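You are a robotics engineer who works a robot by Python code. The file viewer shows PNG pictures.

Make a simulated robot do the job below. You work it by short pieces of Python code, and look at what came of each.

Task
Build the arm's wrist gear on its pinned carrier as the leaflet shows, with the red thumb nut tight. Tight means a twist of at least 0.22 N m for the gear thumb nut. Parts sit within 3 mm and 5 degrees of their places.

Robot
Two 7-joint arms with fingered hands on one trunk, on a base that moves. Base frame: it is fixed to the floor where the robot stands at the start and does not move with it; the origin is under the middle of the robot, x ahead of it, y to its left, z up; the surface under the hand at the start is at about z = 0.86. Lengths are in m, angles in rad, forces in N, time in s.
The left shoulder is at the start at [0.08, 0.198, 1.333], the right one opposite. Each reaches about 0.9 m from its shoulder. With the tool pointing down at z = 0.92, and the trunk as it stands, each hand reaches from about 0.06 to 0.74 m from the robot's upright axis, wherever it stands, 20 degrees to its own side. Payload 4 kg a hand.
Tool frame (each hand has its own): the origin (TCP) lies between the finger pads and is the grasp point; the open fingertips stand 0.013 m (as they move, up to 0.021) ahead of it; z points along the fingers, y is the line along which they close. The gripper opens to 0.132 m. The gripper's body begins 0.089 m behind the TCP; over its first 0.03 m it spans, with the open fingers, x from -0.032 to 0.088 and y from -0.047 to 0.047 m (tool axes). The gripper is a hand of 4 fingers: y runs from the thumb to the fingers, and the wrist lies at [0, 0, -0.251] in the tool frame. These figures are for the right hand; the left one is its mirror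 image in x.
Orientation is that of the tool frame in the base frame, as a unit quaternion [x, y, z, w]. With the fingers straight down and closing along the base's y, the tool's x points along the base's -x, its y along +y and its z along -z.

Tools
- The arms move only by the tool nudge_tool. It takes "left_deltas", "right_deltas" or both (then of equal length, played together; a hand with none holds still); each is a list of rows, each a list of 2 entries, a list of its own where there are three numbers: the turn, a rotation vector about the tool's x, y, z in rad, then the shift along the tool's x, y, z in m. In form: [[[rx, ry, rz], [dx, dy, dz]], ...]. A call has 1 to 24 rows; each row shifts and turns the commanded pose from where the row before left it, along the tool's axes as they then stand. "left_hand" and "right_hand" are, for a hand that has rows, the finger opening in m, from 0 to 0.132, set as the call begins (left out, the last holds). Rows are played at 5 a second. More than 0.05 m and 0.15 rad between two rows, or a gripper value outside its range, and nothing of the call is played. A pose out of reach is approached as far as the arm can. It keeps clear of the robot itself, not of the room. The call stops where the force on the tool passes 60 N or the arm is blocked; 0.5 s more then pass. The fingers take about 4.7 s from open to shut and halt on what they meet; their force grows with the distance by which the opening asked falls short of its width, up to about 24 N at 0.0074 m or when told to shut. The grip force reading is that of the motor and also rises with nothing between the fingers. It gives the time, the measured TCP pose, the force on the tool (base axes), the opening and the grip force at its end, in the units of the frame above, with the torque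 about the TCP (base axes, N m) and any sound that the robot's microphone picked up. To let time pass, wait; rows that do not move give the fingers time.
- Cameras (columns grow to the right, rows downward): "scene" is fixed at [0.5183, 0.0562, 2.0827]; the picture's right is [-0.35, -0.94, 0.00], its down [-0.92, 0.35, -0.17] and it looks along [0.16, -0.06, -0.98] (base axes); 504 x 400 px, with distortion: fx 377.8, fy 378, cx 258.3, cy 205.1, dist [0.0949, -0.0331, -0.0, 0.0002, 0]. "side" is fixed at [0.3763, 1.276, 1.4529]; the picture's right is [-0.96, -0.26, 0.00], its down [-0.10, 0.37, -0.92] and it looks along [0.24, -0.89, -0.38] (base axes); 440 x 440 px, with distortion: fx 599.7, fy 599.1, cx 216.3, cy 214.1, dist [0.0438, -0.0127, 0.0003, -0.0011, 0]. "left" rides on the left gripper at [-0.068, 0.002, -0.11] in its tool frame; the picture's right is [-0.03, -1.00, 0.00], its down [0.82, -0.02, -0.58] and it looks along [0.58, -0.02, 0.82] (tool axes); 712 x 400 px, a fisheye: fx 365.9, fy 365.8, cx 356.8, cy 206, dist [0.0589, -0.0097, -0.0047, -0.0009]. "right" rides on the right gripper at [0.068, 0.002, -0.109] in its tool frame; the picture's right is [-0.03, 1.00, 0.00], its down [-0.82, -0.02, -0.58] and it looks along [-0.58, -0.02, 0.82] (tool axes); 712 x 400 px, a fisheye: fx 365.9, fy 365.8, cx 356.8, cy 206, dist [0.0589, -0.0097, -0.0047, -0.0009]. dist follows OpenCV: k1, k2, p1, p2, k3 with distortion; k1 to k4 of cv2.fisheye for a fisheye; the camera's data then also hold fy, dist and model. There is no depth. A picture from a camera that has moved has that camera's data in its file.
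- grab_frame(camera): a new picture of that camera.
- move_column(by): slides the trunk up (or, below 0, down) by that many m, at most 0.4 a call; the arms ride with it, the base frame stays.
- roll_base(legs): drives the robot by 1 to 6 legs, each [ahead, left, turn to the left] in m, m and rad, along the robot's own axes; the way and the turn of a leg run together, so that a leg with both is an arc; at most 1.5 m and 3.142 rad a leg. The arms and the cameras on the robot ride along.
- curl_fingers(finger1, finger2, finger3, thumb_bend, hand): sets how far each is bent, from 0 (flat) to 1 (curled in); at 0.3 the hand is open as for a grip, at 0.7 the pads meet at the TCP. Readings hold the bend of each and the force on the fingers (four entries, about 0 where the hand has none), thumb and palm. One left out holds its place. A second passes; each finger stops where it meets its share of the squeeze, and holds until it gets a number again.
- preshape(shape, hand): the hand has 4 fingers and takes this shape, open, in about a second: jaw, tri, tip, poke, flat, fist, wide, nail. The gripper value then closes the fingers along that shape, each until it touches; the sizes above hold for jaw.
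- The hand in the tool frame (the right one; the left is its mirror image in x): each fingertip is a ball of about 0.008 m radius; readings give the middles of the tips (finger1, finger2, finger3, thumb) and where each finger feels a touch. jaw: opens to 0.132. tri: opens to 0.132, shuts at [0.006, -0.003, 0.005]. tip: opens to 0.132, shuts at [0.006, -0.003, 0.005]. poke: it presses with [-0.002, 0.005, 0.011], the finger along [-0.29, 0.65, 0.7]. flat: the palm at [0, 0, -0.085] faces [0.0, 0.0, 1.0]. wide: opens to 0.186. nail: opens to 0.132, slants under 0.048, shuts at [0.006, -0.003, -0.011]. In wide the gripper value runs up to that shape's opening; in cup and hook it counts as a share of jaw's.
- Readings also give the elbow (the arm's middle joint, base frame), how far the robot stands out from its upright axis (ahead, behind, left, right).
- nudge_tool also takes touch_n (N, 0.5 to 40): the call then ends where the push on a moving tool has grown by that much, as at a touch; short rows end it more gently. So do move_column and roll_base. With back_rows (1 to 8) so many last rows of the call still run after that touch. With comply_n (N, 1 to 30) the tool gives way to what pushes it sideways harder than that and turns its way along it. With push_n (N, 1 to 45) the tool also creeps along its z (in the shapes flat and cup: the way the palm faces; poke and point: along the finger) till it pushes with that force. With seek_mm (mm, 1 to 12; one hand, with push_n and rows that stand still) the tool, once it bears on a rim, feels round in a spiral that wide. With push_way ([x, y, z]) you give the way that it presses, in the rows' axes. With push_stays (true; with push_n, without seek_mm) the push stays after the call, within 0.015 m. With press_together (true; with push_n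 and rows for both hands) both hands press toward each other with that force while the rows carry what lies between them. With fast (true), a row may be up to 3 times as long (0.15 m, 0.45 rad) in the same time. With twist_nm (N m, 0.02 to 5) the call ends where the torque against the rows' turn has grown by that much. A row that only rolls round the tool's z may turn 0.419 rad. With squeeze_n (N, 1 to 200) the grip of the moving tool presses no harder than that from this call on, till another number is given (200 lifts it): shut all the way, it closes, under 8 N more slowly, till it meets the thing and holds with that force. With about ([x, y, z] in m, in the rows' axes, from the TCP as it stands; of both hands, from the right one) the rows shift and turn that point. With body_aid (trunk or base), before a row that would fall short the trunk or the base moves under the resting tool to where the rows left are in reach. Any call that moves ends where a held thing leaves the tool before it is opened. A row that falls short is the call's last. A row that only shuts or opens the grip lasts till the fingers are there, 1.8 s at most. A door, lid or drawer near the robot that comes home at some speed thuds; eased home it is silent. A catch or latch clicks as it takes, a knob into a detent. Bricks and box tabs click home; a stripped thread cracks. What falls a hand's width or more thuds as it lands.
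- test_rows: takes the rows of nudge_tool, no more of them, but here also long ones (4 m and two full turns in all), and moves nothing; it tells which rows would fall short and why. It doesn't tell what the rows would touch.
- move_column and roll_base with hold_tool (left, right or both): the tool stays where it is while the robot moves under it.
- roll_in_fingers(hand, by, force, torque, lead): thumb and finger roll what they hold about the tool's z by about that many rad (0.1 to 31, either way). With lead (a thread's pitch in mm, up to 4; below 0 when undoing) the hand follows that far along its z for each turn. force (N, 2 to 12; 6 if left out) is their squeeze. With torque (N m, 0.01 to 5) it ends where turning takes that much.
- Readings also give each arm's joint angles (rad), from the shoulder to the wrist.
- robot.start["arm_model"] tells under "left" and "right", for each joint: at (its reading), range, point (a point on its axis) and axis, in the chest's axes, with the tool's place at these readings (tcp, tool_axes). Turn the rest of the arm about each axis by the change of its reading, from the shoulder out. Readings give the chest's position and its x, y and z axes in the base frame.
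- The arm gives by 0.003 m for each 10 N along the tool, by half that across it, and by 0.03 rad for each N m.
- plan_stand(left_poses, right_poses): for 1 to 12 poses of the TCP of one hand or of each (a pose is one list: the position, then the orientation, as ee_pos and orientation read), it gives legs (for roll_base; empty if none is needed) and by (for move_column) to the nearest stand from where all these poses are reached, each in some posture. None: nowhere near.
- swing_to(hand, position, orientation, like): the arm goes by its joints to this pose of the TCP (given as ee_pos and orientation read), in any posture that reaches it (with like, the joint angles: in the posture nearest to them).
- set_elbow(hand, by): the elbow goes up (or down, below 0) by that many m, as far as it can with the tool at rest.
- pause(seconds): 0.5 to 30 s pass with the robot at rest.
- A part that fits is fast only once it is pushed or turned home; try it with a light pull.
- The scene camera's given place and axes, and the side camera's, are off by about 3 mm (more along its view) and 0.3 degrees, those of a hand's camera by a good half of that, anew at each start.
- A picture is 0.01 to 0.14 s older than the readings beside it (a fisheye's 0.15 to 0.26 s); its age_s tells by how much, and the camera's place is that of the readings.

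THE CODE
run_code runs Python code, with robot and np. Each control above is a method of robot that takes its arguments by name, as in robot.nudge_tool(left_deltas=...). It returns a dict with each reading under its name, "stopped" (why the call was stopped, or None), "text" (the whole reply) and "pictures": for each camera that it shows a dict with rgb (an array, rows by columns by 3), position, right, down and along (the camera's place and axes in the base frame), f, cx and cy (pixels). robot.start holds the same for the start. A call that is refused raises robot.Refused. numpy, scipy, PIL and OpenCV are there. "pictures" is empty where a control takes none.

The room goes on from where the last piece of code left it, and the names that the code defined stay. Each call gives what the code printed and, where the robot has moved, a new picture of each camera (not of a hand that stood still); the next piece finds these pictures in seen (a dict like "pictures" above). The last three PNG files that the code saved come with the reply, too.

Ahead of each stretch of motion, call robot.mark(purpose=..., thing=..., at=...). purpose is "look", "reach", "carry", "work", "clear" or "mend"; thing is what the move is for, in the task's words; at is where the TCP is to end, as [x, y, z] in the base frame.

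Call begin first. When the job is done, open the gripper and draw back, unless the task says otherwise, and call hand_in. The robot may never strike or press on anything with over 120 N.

Request:
begin()

```text
The code runs in /workdir/runs/start0.
t: 0.0
left_ee_pos: [0.3543, 0.1599, 0.986]
left_orientation: [0.0, 1.0, 0.001, -0.001]
left_ft_force: [-0.2, 0.3, -0.9]
left_ft_torque: [-0.01, -0.01, 0.01]
left_width: 0.1318
left_grip_force: 0.1
left_shape: jaw
left_bend: [0.3, 0.3, 0.3, 0.3]
left_finger forces: [0.1, 0.0, 0.1, 0.0, 0.0, 0.0]
left_fingertips: [[-0.0177, 0.0736, 0.0049], [0.0177, 0.074, 0.0042], [0.0181, -0.0736, 0.005], [-0.018, -0.0735, 0.0056]]
left_joint angles: [-0.133, -1.021, 1.66, 1.405, 1.908, 2.796, -2.672]
left_elbow: [0.0645, 0.1983, 1.1294]
right_ee_pos: [0.5669, -0.5793, 0.985]
right_orientation: [0.0, 1.0, 0.0, -0.001]
right_ft_force: [-0.7, 0.2, 0.7]
right_ft_torque: [-0.01, 0.02, 0.01]
right_width: 0.1321
right_grip_force: 0.1
right_shape: jaw
right_bend: [0.3, 0.3, 0.3, 0.3]
right_finger forces: [0.0, 0.0, 0.0, 0.1, 0.1, 0.0]
right_fingertips: [[0.0176, 0.0747, 0.0049], [-0.0178, 0.074, 0.0046], [-0.0178, -0.0738, 0.0052], [0.018, -0.0742, 0.0052]]
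right_joint angles: [0.665, 1.105, -0.096, 0.813, 0.84, -2.297, -1.398]
right_elbow: [0.3248, -0.3892, 1.1985]
trunk travel left (down, up): [-0.742, 0.098]
robot x, y, heading: [0.0001, 0.0013, -0.005]
stands out: [0.618, 0.275, 0.275, 0.662]
chest position: [0.0029, -0.0024, 1.3333]
chest axes: [[1.0, 0.0, -0.002], [0.0, 1.0, 0.0013], [0.002, -0.0013, 1.0]]
at 0 s; pictures: scene, right, left, side
```

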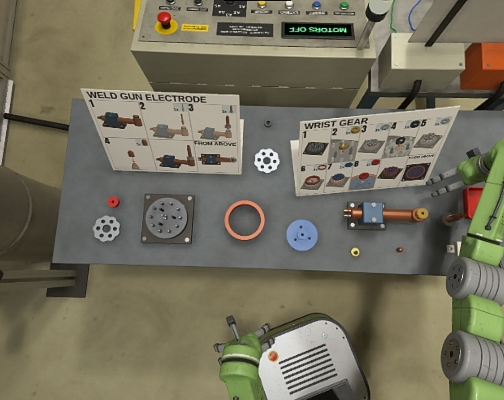

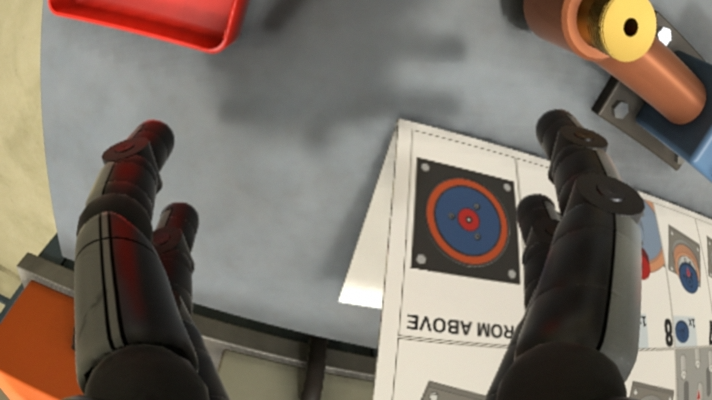

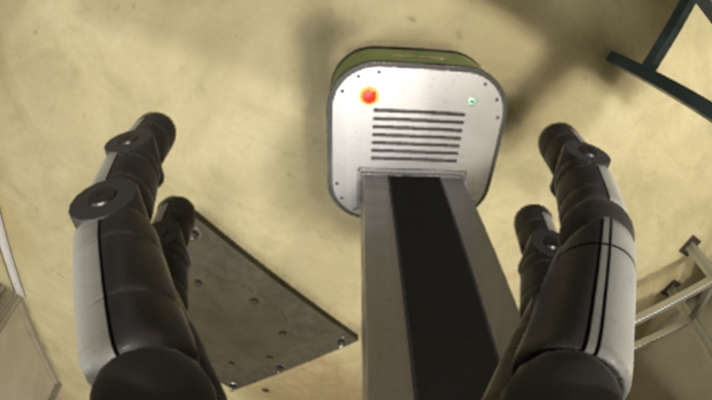

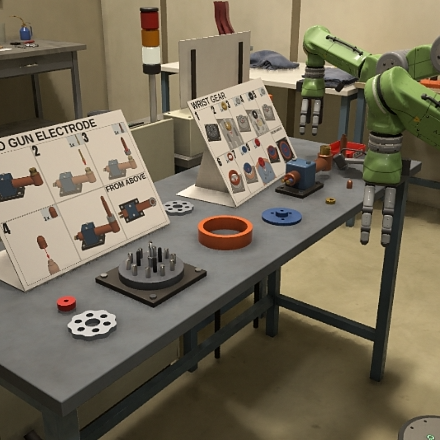

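```python
from PIL import Image
import cv2
print(robot.start.keys())
P=robot.start['pictures']
for k,v in P.items():
    print(k,{a:(b if a!='rgb' else b.shape) for a,b in v.items()})
def crop(p,box,s,name):
    im=Image.fromarray(p['rgb'] if isinstance(p,dict) else p).crop(box)
    im=im.resize((int(im.width*s),int(im.height*s)),Image.LANCZOS); im.save(name)
crop(P['scene'],(280,95,470,205),7,'a.png')
crop(P['side'],(170,75,310,215),7,'b.png')
crop(P['scene'],(70,105,340,275),5,'c.png')
print(robot.start['arm_model'])
```

```text
dict_keys(['stopped', 'text', 't', 'left_ee_pos', 'left_orientation', 'left_ft_force', 'left_ft_torque', 'left_width', 'left_grip_force', 'left_shape', 'left_bend', 'left_finger forces', 'left_fingertips', 'left_joint angles', 'left_elbow', 'right_ee_pos', 'right_orientation', 'right_ft_force', 'right_ft_torque', 'right_width', 'right_grip_force', 'right_shape', 'right_bend', 'right_finger forces', 'right_fingertips', 'right_joint angles', 'right_elbow', 'trunk travel left (down, up)', 'robot x, y, heading', 'stands out', 'chest position', 'chest axes', 'pictures', 'arm_model'])
scene {'position': array([0.5183, 0.0562, 2.0827]), 'right': array([-0.3505, -0.9366,  0.    ]), 'down': array([-0.9225,  0.3452, -0.1725]), 'along': array([ 0.1615, -0.0605, -0.985 ]), 'f': 377.8, 'cx': 258.3, 'cy': 205.1, 'fy': 378.0, 'dist': array([ 0.0949, -0.0331, -0.    ,  0.0002,  0.    ]), 'model': 'radial', 'age_s': 0.093, 'rgb': (400, 504, 3)}
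right {'position': array([ 0.4989, -0.5773,  1.0961]), 'right': array([ 2.610e-02,  9.997e-01, -3.000e-04]), 'down': array([ 0.8157, -0.021 ,  0.5781]), 'along': array([ 0.5779, -0.0153, -0.816 ]), 'f': 365.9, 'cx': 356.8, 'cy': 206.0, 'fy': 365.8, 'dist': array([ 0.0589, -0.0097, -0.0047, -0.0009]), 'model': 'fisheye', 'age_s': 0.226, 'rgb': (400, 712, 3)}
left {'position': array([0.4225, 0.1623, 1.0972]), 'right': array([ 0.0242, -0.9997, -0.0021]), 'down': array([-0.8149, -0.021 ,  0.5791]), 'along': array([-0.579 , -0.0122, -0.8152]), 'f': 365.9, 'cx': 356.8, 'cy': 206.0, 'fy': 365.8, 'dist': array([ 0.0589, -0.0097, -0.0047, -0.0009]), 'model': 'fisheye', 'age_s': 0.229, 'rgb': (400, 712, 3)}
side {'position': array([0.3763, 1.276 , 1.4529]), 'right': array([-0.9647, -0.2632,  0.    ]), 'down': array([-0.1011,  0.3706, -0.9233]), 'along': array([ 0.243 , -0.8907, -0.3841]), 'f': 599.7, 'cx': 216.3, 'cy': 214.1, 'fy': 599.1, 'dist': array([ 0.0438, -0.0127,  0.0003, -0.0011,  0.    ]), 'model': 'radial', 'age_s': 0.099, 'rgb': (440, 440, 3)}
{'left': {'at': [-0.13265, -1.02084, 1.65981, 1.40551, 1.90712, 2.79549, -2.67297], 'range': [[-1.8675, 1.8675], [-1.15192, 2.16421], [-0.45379, 1.65806], [0.03491, 2.56563], [-2.86234, 2.86234], [-2.86234, 2.86234], [-3.00197, 3.00197]], 'point': [[0.0771, 0.1994, 0.1001], [0.0773, 0.1993, 0.0], [-0.0645, 0.2181, -0.088], [0.0637, 0.2009, -0.2011], [0.1661, 0.1872, -0.1884], [0.3489, 0.1629, -0.0933], [0.3491, 0.1628, -0.1633]], 'axis': [[-0.002, 0.0013, 1.0], [-0.1322, -0.9912, 0.001], [-0.1322, -0.9912, 0.001], [-0.1322, -0.9912, 0.001], [-0.8811, 0.1171, -0.4582], [-0.7741, 0.3921, 0.4971], [-0.0032, 0.0016, 1.0]], 'slides': [False, False, False, False, False, False, False], 'tcp': [0.3497, 0.1625, -0.3447], 'tool_axes': [[-1.0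, 0.0001, -0.0032], [0.0001, 1.0, -0.0016], [0.0032, -0.0016, -1.0]]}, 'right': {'at': [0.66567, 1.10462, -0.09547, 0.8128, 0.83881, -2.29633, -1.39801], 'range': [[-1.8675, 1.8675], [-1.15192, 2.16421], [-0.45379, 1.65806], [0.03491, 2.56563], [-2.86234, 2.86234], [-2.86234, 2.86234], [-3.00197, 3.00197]], 'point': [[0.0771, -0.1957, 0.1006], [0.0773, -0.1958, 0.0006], [0.1954, -0.2885, -0.0746], [0.3224, -0.3882, -0.1332], [0.4039, -0.4522, -0.1436], [0.5618, -0.5762, -0.0915], [0.5621, -0.5764, -0.1615]], 'axis': [[0.002, -0.0013, -1.0], [-0.6176, -0.7865, -0.0002], [-0.6176, -0.7865, -0.0002], [-0.6176, -0.7865, -0.0002], [0.7614, -0.5979, 0.2507], [0.1505, -0.8539, -0.4982], [0.0031, -0.0017, -1.0]], 'slides': [False, False, False, False, False, False, False], 'tcp': [0.5626, -0.5767, -0.3429], 'tool_axes': [[-1.0, 0.0, -0.0031], [0.0, 1.0, -0.0017], [0.0031, -0.0017, -1.0]]}}
at 0 s; pictures: a.png, b.png, c.png
```

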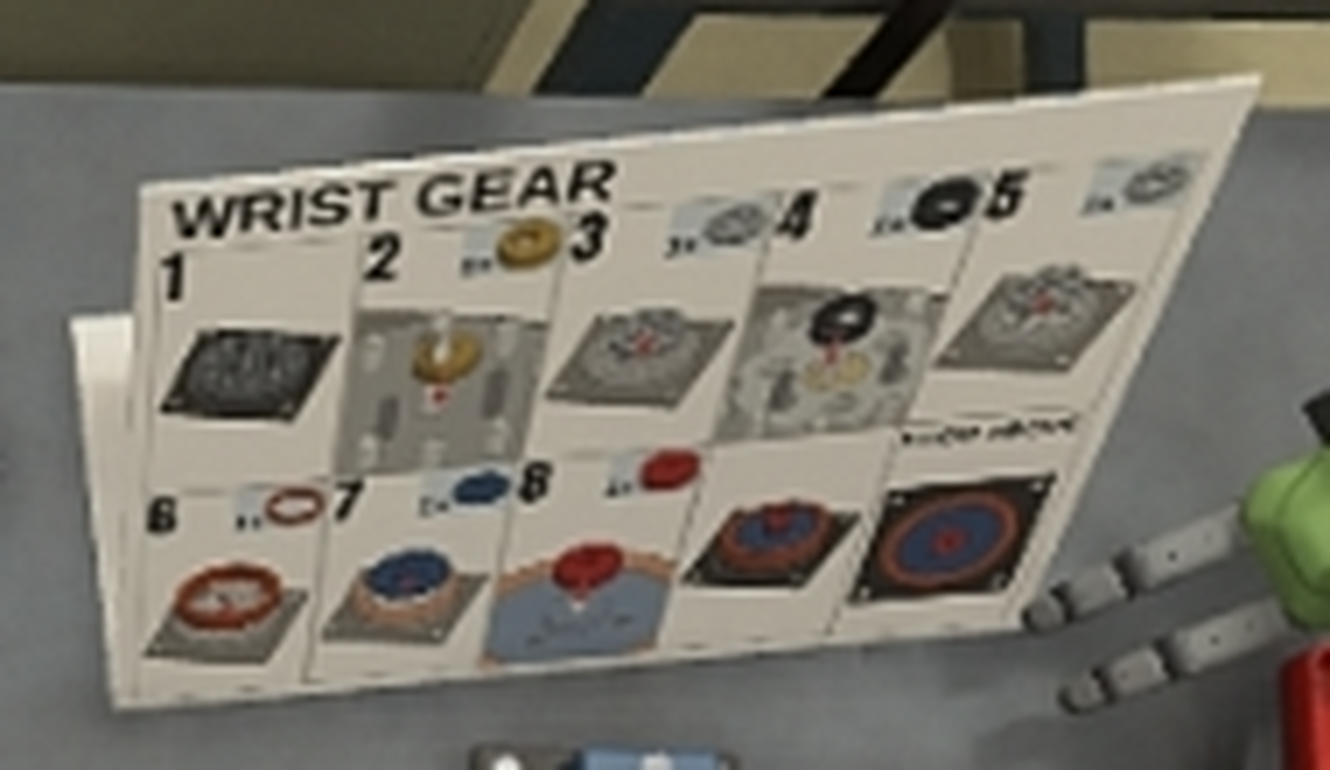

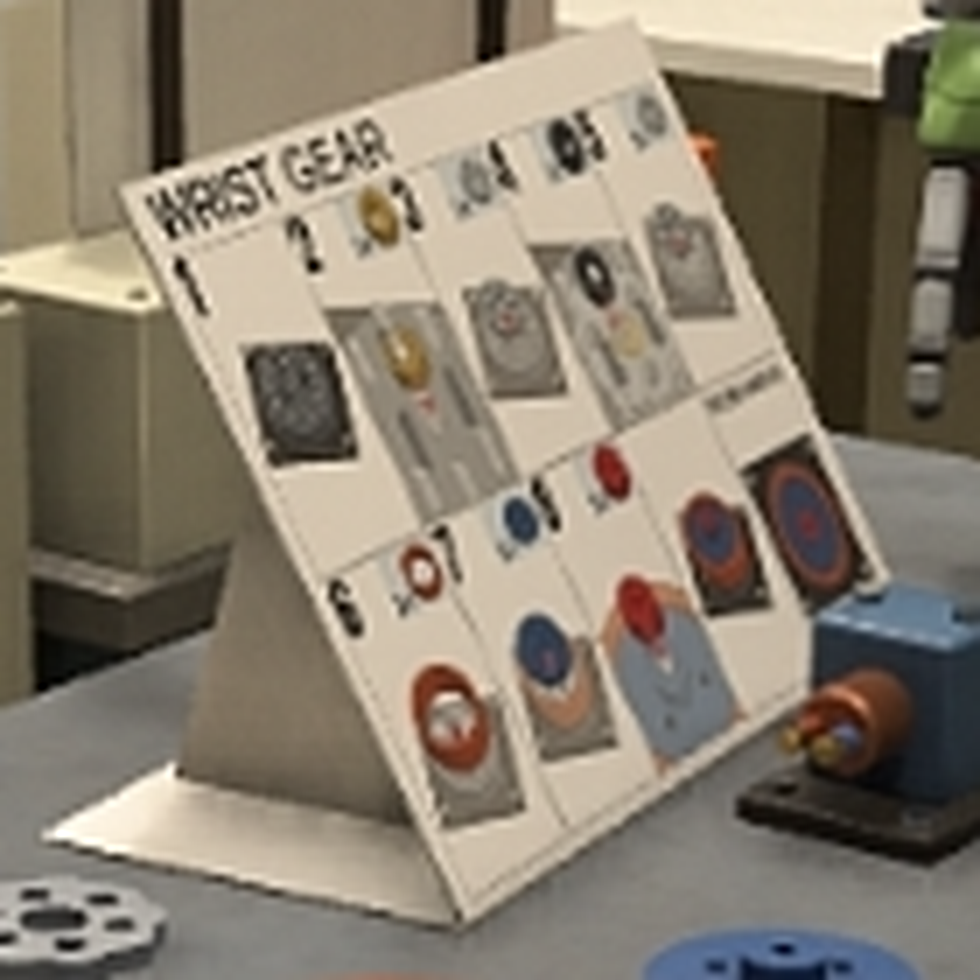

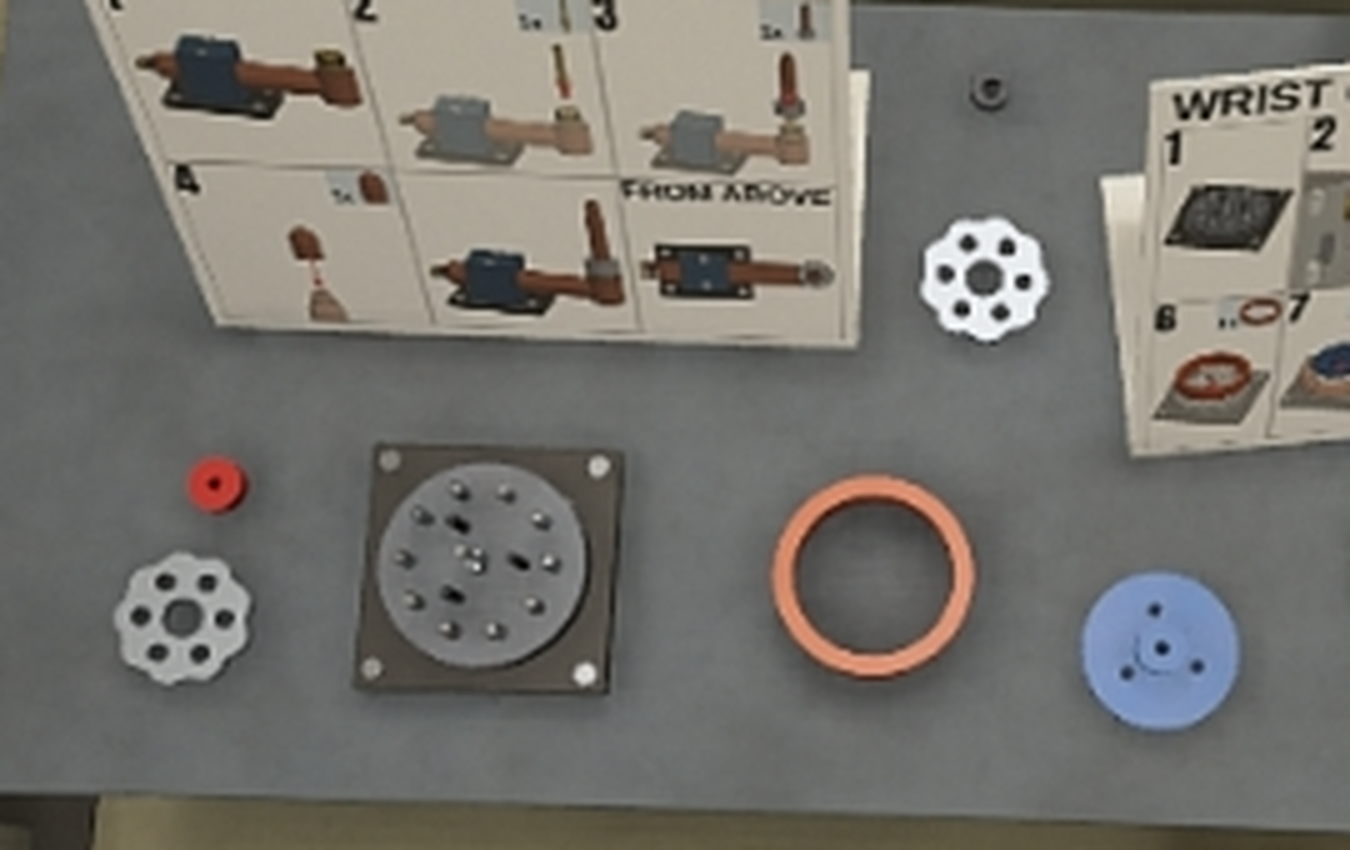

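```python
crop(P['side'],(40,190,280,350),6,'a.png')
crop(P['side'],(250,130,380,240),9,'b.png')
im=Image.fromarray(P['right']['rgb']).rotate(180).crop((0,0,400,300)).resize((1400,1050),Image.LANCZOS); im.save('c.png')
def ray(p,u,v):
    K=np.array([[p['f'],0,p['cx']],[0,p['fy'],p['cy']],[0,0,1]])
    pt=np.array([[[u,v]]],float)
    if p['model']=='fisheye': x,y=cv2.fisheye.undistortPoints(pt,K,np.array(p['dist'],float))[0,0]
    else: x,y=cv2.undistortPoints(pt,K,np.array(p['dist'],float))[0,0]
    d=x*np.array(p['right'])+y*np.array(p['down'])+np.array(p['along'])
    return np.array(p['position']),d/np.linalg.norm(d)
def onz(p,u,v,z):
    o,d=ray(p,u,v); return o+d*(z-o[2])/d[2]
def proj(p,X):
    X=np.atleast_2d(np.array(X,float))
    K=np.array([[p['f'],0,p['cx']],[0,p['fy'],p['cy']],[0,0,1]])
    Rm=np.array([p['right'],p['down'],p['along']])
    Xc=(X-np.array(p['position']))@Rm.T
    if p['model']=='fisheye':
        r=np.hypot(Xc[:,0],Xc[:,1])+1e-12; th=np.arctan2(r,Xc[:,2]); k=p['dist']
        td=th*(1+k[0]*th**2+k[1]*th**4+k[2]*th**6+k[3]*th**8)
        return np.c_[p['f']*td*Xc[:,0]/r+p['cx'],p['fy']*td*Xc[:,1]/r+p['cy']]
    return cv2.projectPoints(Xc,np.zeros(3),np.zeros(3),K,np.array(p['dist'],float))[0][:,0]
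def tri(obs):
    A=np.zeros((3,3));b=np.zeros(3)
    rs=[ray(*o) for o in obs]
    for o,d in rs:
        M=np.eye(3)-np.outer(d,d);A+=M;b+=M@o
    X=np.linalg.solve(A,b)
    return X,[float(np.linalg.norm(np.cross(X-o,d))) for o,d in rs]
np.set_printoptions(precision=4,suppress=True)
S,D=P['scene'],P['side']
for n,a,b in [('nut',(112.3,201.3),(66,301)),('discA',(106,228),(92,322)),('discB',(266.5,160),(178,206.5)),('ring',(244.2,219.7),(225,226)),('cover',(302,234),(282,211)),('brass',(355,251.5),(330,200))]:
    print(n,tri([(S,*a),(D,*b)]))
print(onz(S,267.5,122.5,0.868))
```

```text
nut (array([0.8949, 0.4174, 0.8765]), [0.003224968684315008, 0.003224968684315379])
discA (array([0.8208, 0.4621, 0.8713]), [0.0035048021881780586, 0.0035048021881780795])
discB (array([ 0.8519, -0.0966,  0.8709]), [0.002137865976150256, 0.002137865976150116])
ring (array([0.6884, 0.0422, 0.893 ]), [0.003474895320637213, 0.0034748953206371505])
cover (array([ 0.5818, -0.1149,  0.8804]), [0.0025410860962797933, 0.0025410860962798067])
brass (array([ 0.4736, -0.2526,  0.8697]), [0.0035283660529234736, 0.0035283660529235703])
[ 0.9717 -0.1467  0.868 ]
at 0 s; pictures: a.png, b.png, c.png
```

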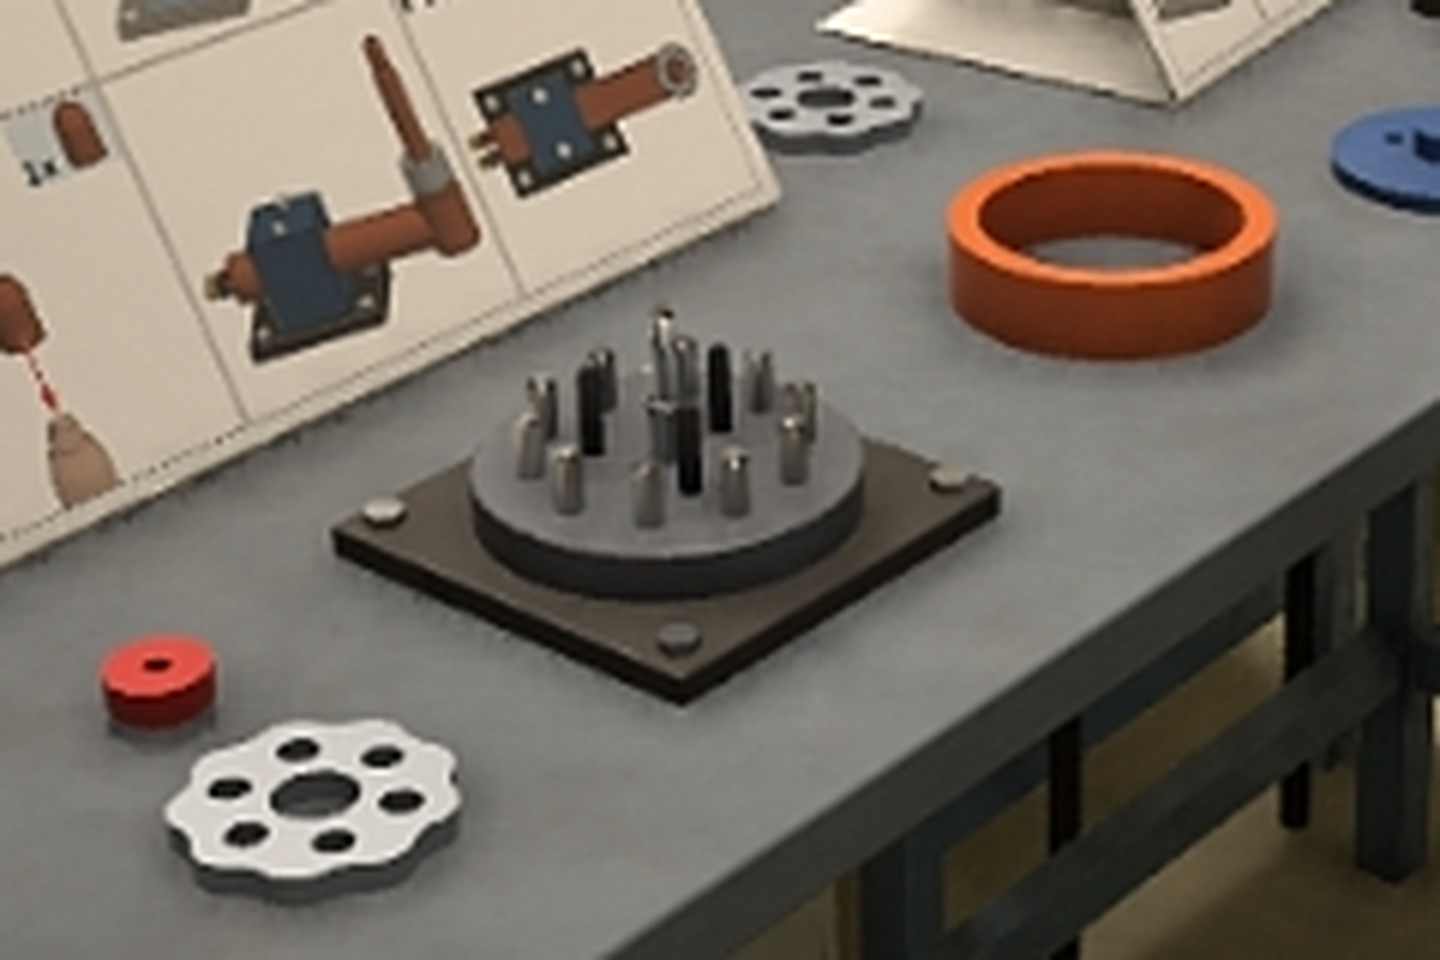

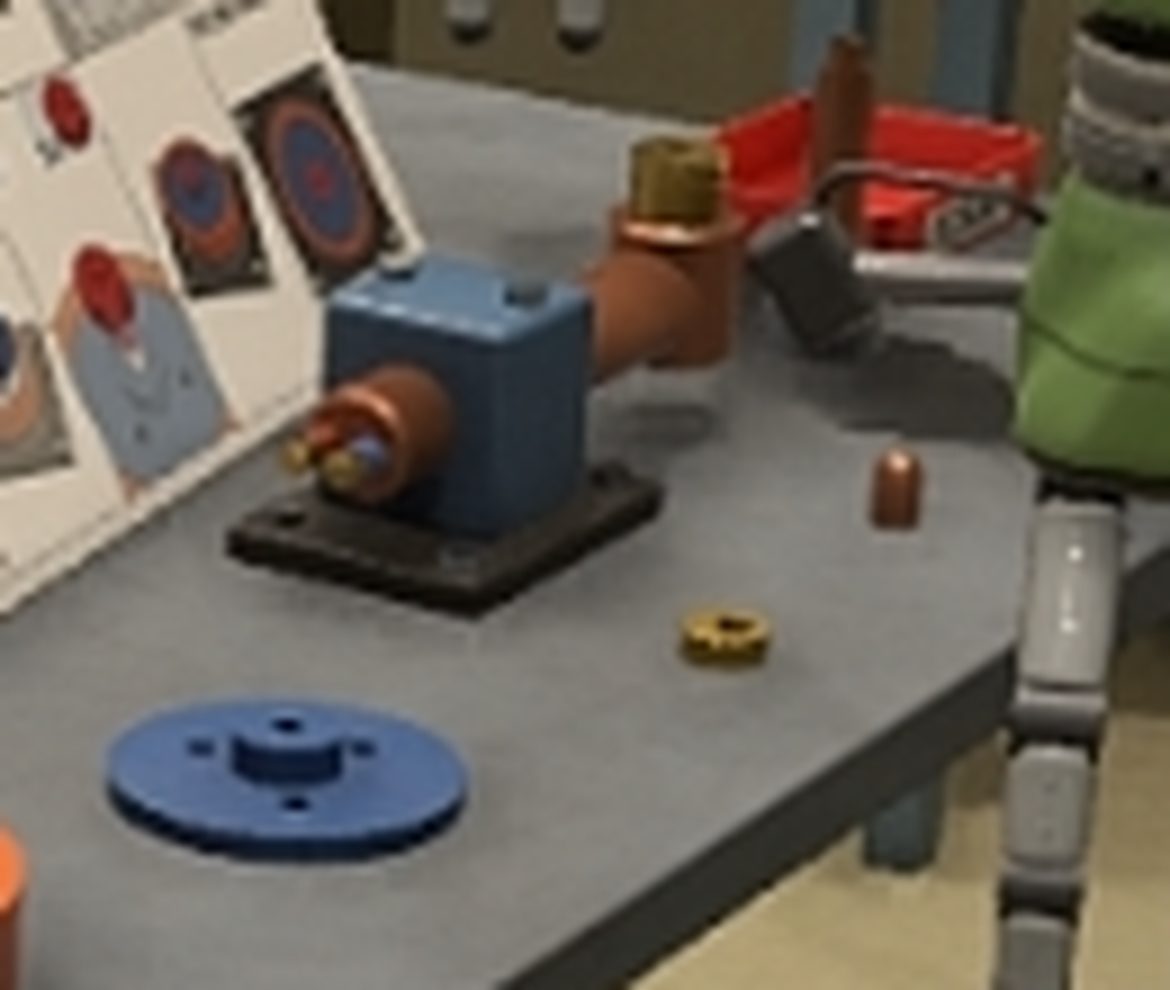

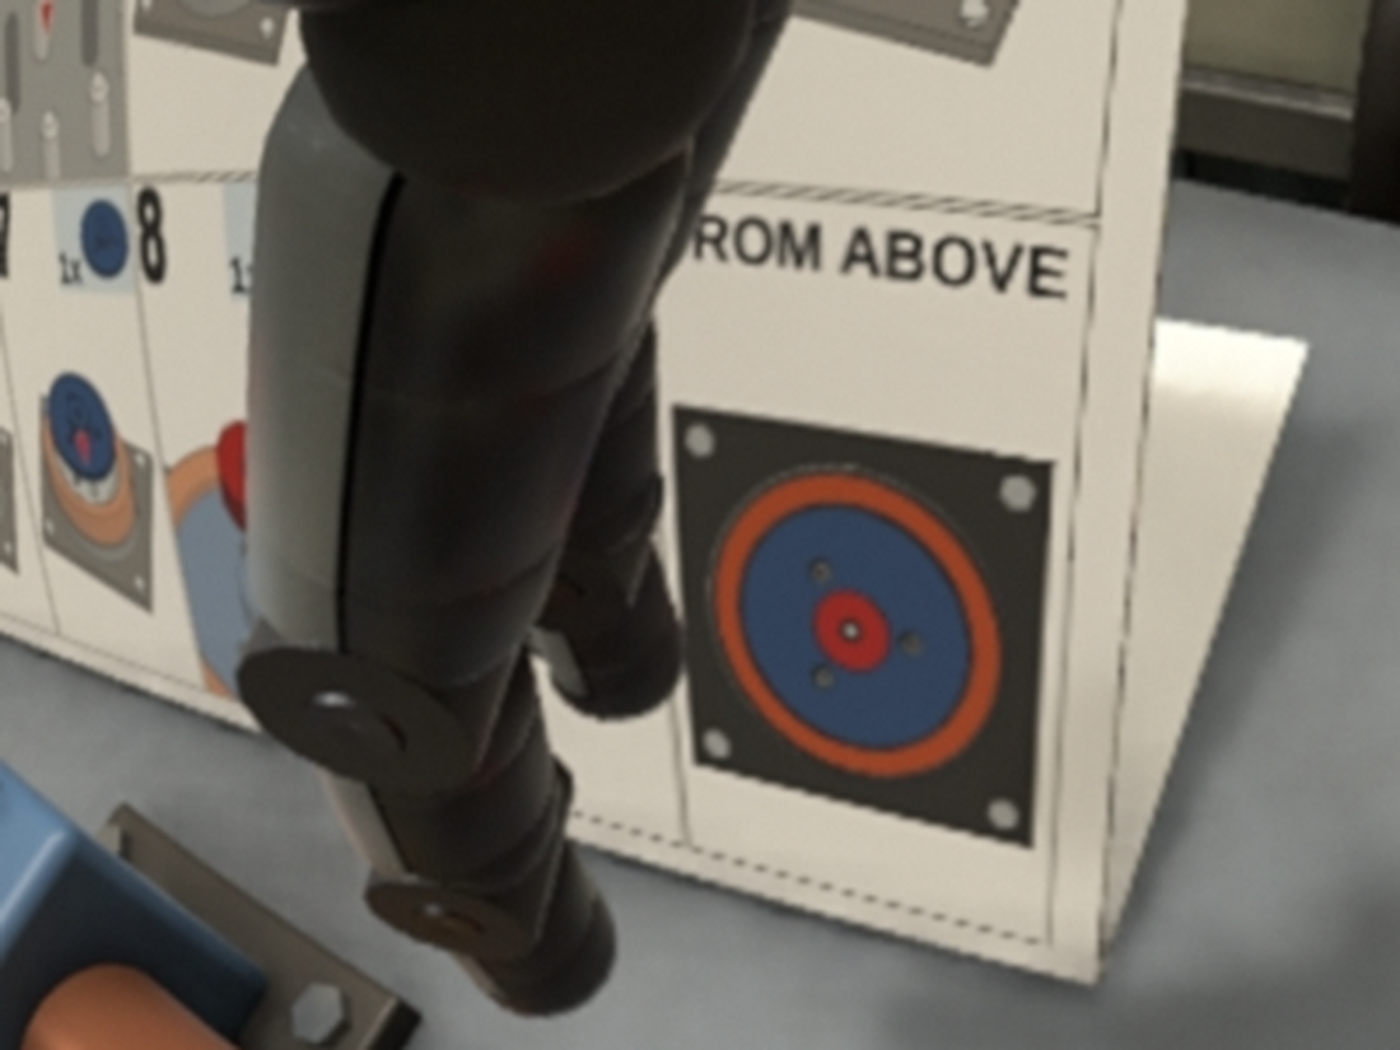

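```python
def avg(cam,n=8):
    fr=[robot.grab_frame(camera=cam) for i in range(n)]
    ps=[f['pictures'][cam] for f in fr]
    p=dict(ps[-1]); p['f32']=np.mean([q['rgb'].astype(np.float32) for q in ps],0); p['rgb']=np.clip(p['f32']+0.5,0,255).astype(np.uint8); p['r']={k:v for k,v in fr[-1].items() if k!='pictures'}
    return p
S0=avg('scene',12); D0=avg('side',12)
print(S0['r'])
def topview(p,c,half,z,res,name=None,grid=None):
    # up = +x, left = +y
    hx,hy=(half,half) if np.isscalar(half) else half
    xs=np.arange(c[0]+hx,c[0]-hx,-res); ys=np.arange(c[1]+hy,c[1]-hy,-res)
    X,Y=np.meshgrid(xs,ys,indexing='ij')
    uv=proj(p,np.c_[X.ravel(),Y.ravel(),np.full(X.size,z)]).reshape(*X.shape,2).astype(np.float32)
    im=cv2.remap(p['rgb'],uv[...,0],uv[...,1],cv2.INTER_CUBIC)
    if grid:
        im=im.copy()
        for gx in np.arange(np.ceil((c[0]-hx)/grid),np.floor((c[0]+hx)/grid)+1)*grid:
            r=int(round((c[0]+hx-gx)/res)); cv2.putText(im,'%.3f'%gx,(2,r),0,0.4,(0,255,0),1)
            for gy in np.arange(np.ceil((c[1]-hy)/grid),np.floor((c[1]+hy)/grid)+1)*grid:
                cc=int(round((c[1]+hy-gy)/res)); cv2.drawMarker(im,(cc,r),(0,255,0),0,6,1)
                cv2.putText(im,'%.3f'%gy,(cc-15,12),0,0.4,(0,255,0),1)
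    if name: Image.fromarray(im).save(name)
    return im
topview(S0,(0.65,-0.05),(0.6,0.75),0.865,0.0011,'a.png',0.1)
topview(S0,(0.45,0.05),(0.8,1.0),0.0,0.0016,'b.png',0.1)
for uv in [(52,262),(445,275),(73,99),(440,111)]: print(onz(S0,*uv,0.86))
crop(D0,(0,0,440,440),2.5,'c.png')
```

```text
{'stopped': None, 'text': 'taken', 'taken': ''}
[0.7758 0.6478 0.86  ]
[ 0.3083 -0.4858  0.86  ]
[1.2766 0.4382 0.86  ]
[ 0.805  -0.7012  0.86  ]
at 0 s; pictures: a.png, b.png, c.png
```

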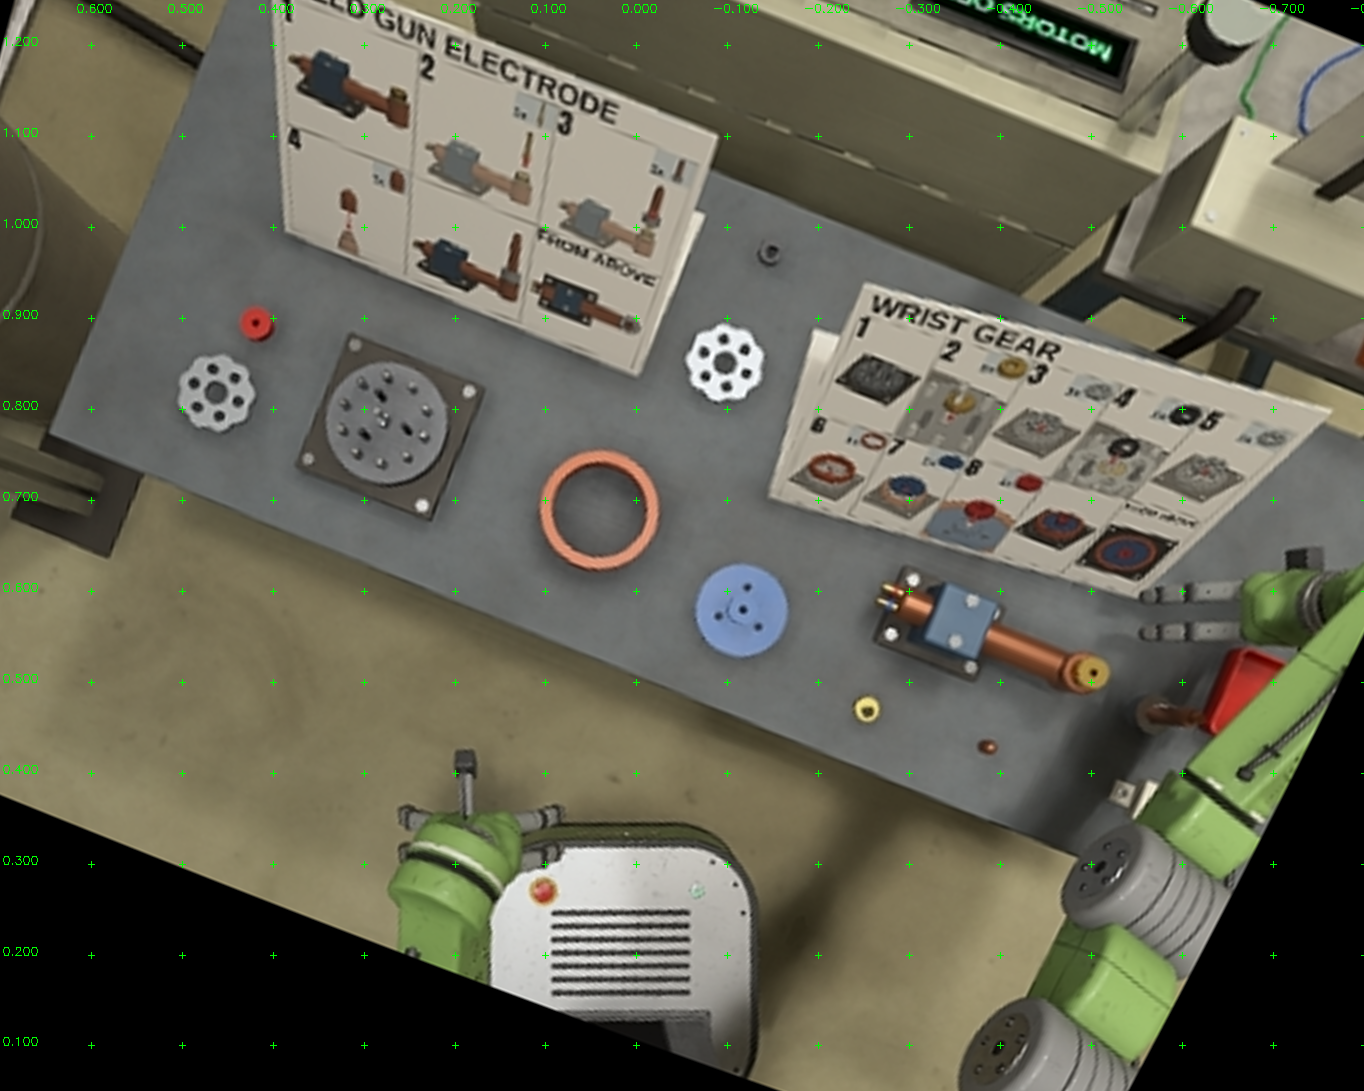

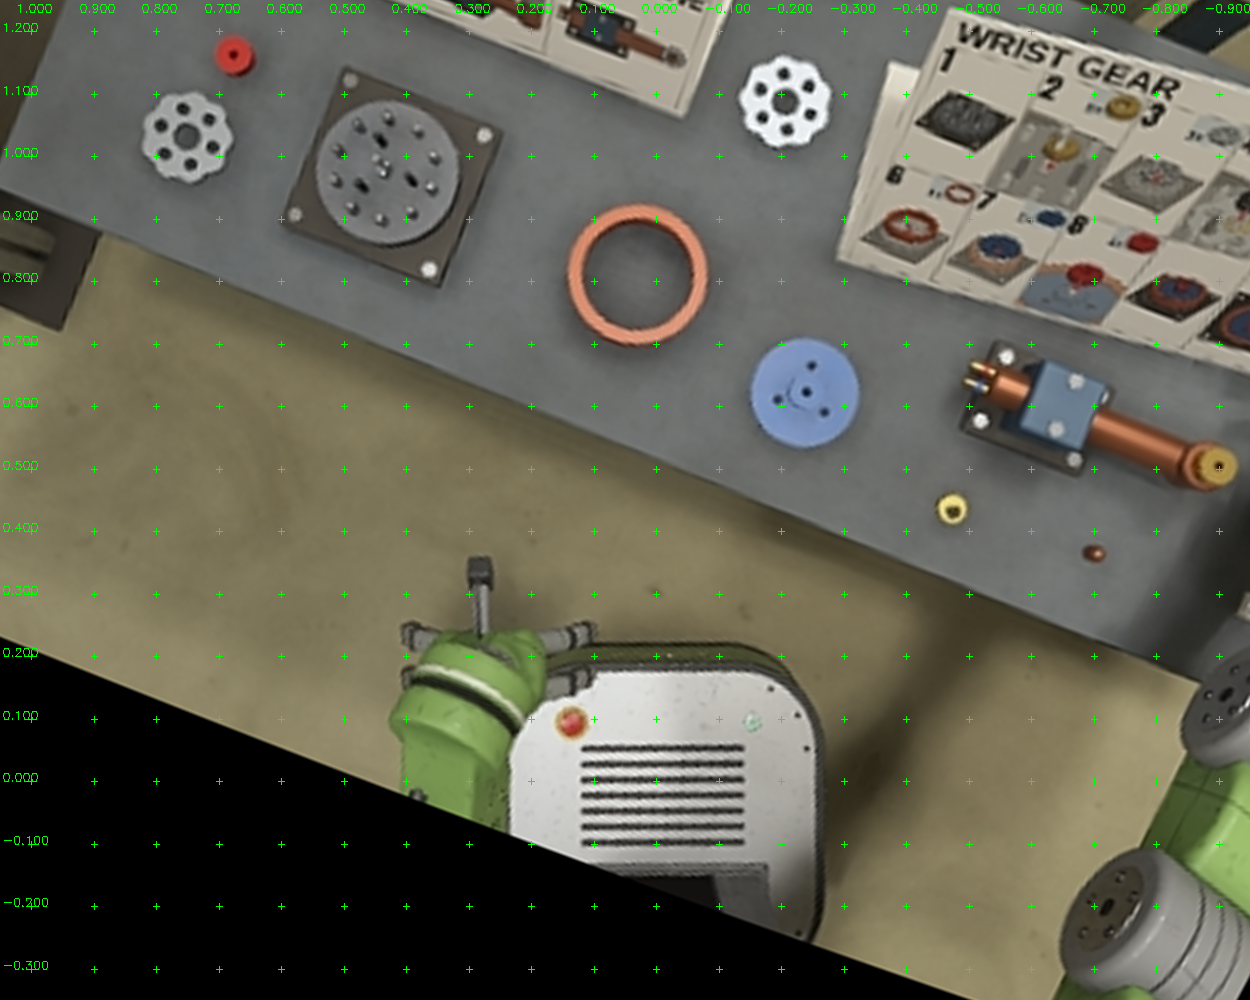

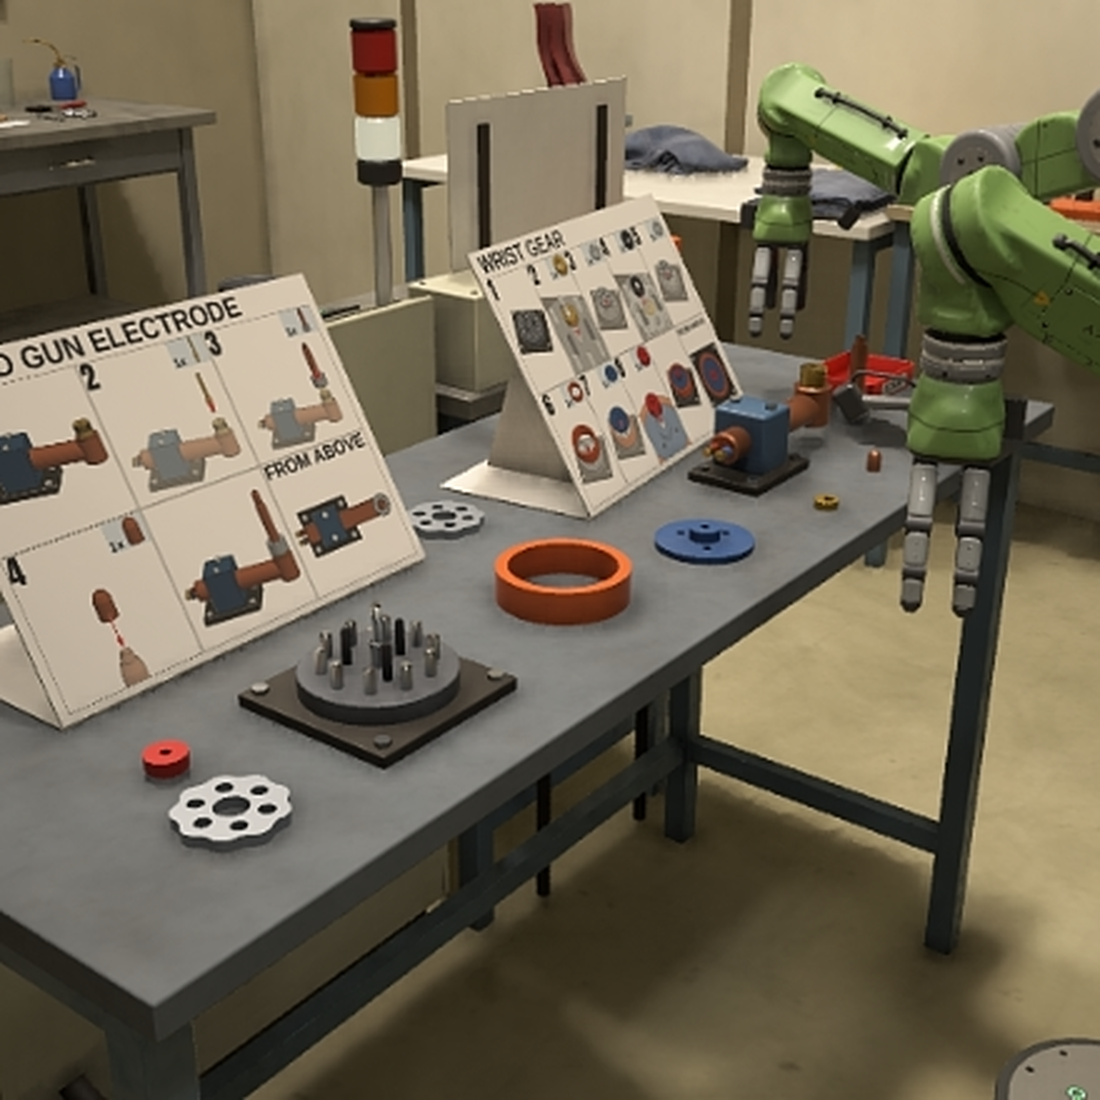

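```python
def sp(x,y): return ((x+0.5)/2.5-0.5,(y+0.5)/2.5-0.5)
for n,a,b in [('L1 TL',(299.5,121),sp(469,252)),('L1 TR',(459.5,105),sp(651,195)),('L1 BL',(296,196),sp(588,517)),('L1 foot back',(290,140),sp(442,485)),
              ('L2 TR',(239,95),sp(302,274)),('L2 BR',(241,174),sp(425,558)),('L2 BL',(112.5,169.5),sp(65,728)),('gun top',(421.5,213.5),sp(813,367)),
              ('bolt FL',(144,238),sp(382,741)),('bolt FR',(186.5,239.5),sp(495,674)),('bolt BL',(147.5,196.5),sp(260,688))]:
    print(n,tri([(S0,*a),(D0,*b)]))
crop(D0,(90,230,215,315),11,'a.png')
crop(S0,(130,185,205,250),16,'b.png')
a=Image.fromarray(S0['rgb']).crop((345,242,365,262)).resize((600,600),Image.BICUBIC)
b=Image.fromarray(S0['rgb']).crop((258,113,278,133)).resize((600,600),Image.BICUBIC)
Image.fromarray(np.hstack([np.array(a),np.array(b)])).save('c.png')
```

```text
L1 TL (array([ 0.8496, -0.1833,  1.1304]), [0.0017645151070055916, 0.0017645151070057549])
L1 TR (array([ 0.7415, -0.5891,  1.1257]), [0.00179503326313089, 0.0017950332631307578])
L1 BL (array([ 0.7078, -0.1438,  0.8675]), [0.005244471788612265, 0.005244471788611812])
L1 foot back (array([ 0.89  , -0.1955,  0.8668]), [0.0019255244988009847, 0.001925524498800933])
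L2 TR (array([ 0.978 , -0.0583,  1.1261]), [0.0034184957023528917, 0.0034184957023532673])
L2 BR (array([ 0.8397, -0.0007,  0.8654]), [0.0036575449945842873, 0.003657544994584259])
L2 BL (array([0.9982, 0.3885, 0.8668]), [0.0022201359955221042, 0.0022201359955218228])
gun top (array([ 0.5136, -0.4563,  0.9582]), [0.003970626029349516, 0.003970626029349603])
bolt FL (array([0.7472, 0.359 , 0.8765]), [0.0033618428349752234, 0.003361842834974965])
bolt FR (array([0.6957, 0.2354, 0.8773]), [0.0037380768963687855, 0.003738076896368826])
bolt BL (array([0.8707, 0.3082, 0.8775]), [0.0031254816235725853, 0.0031254816235726226])
at 0 s; pictures: a.png, b.png, c.png
```

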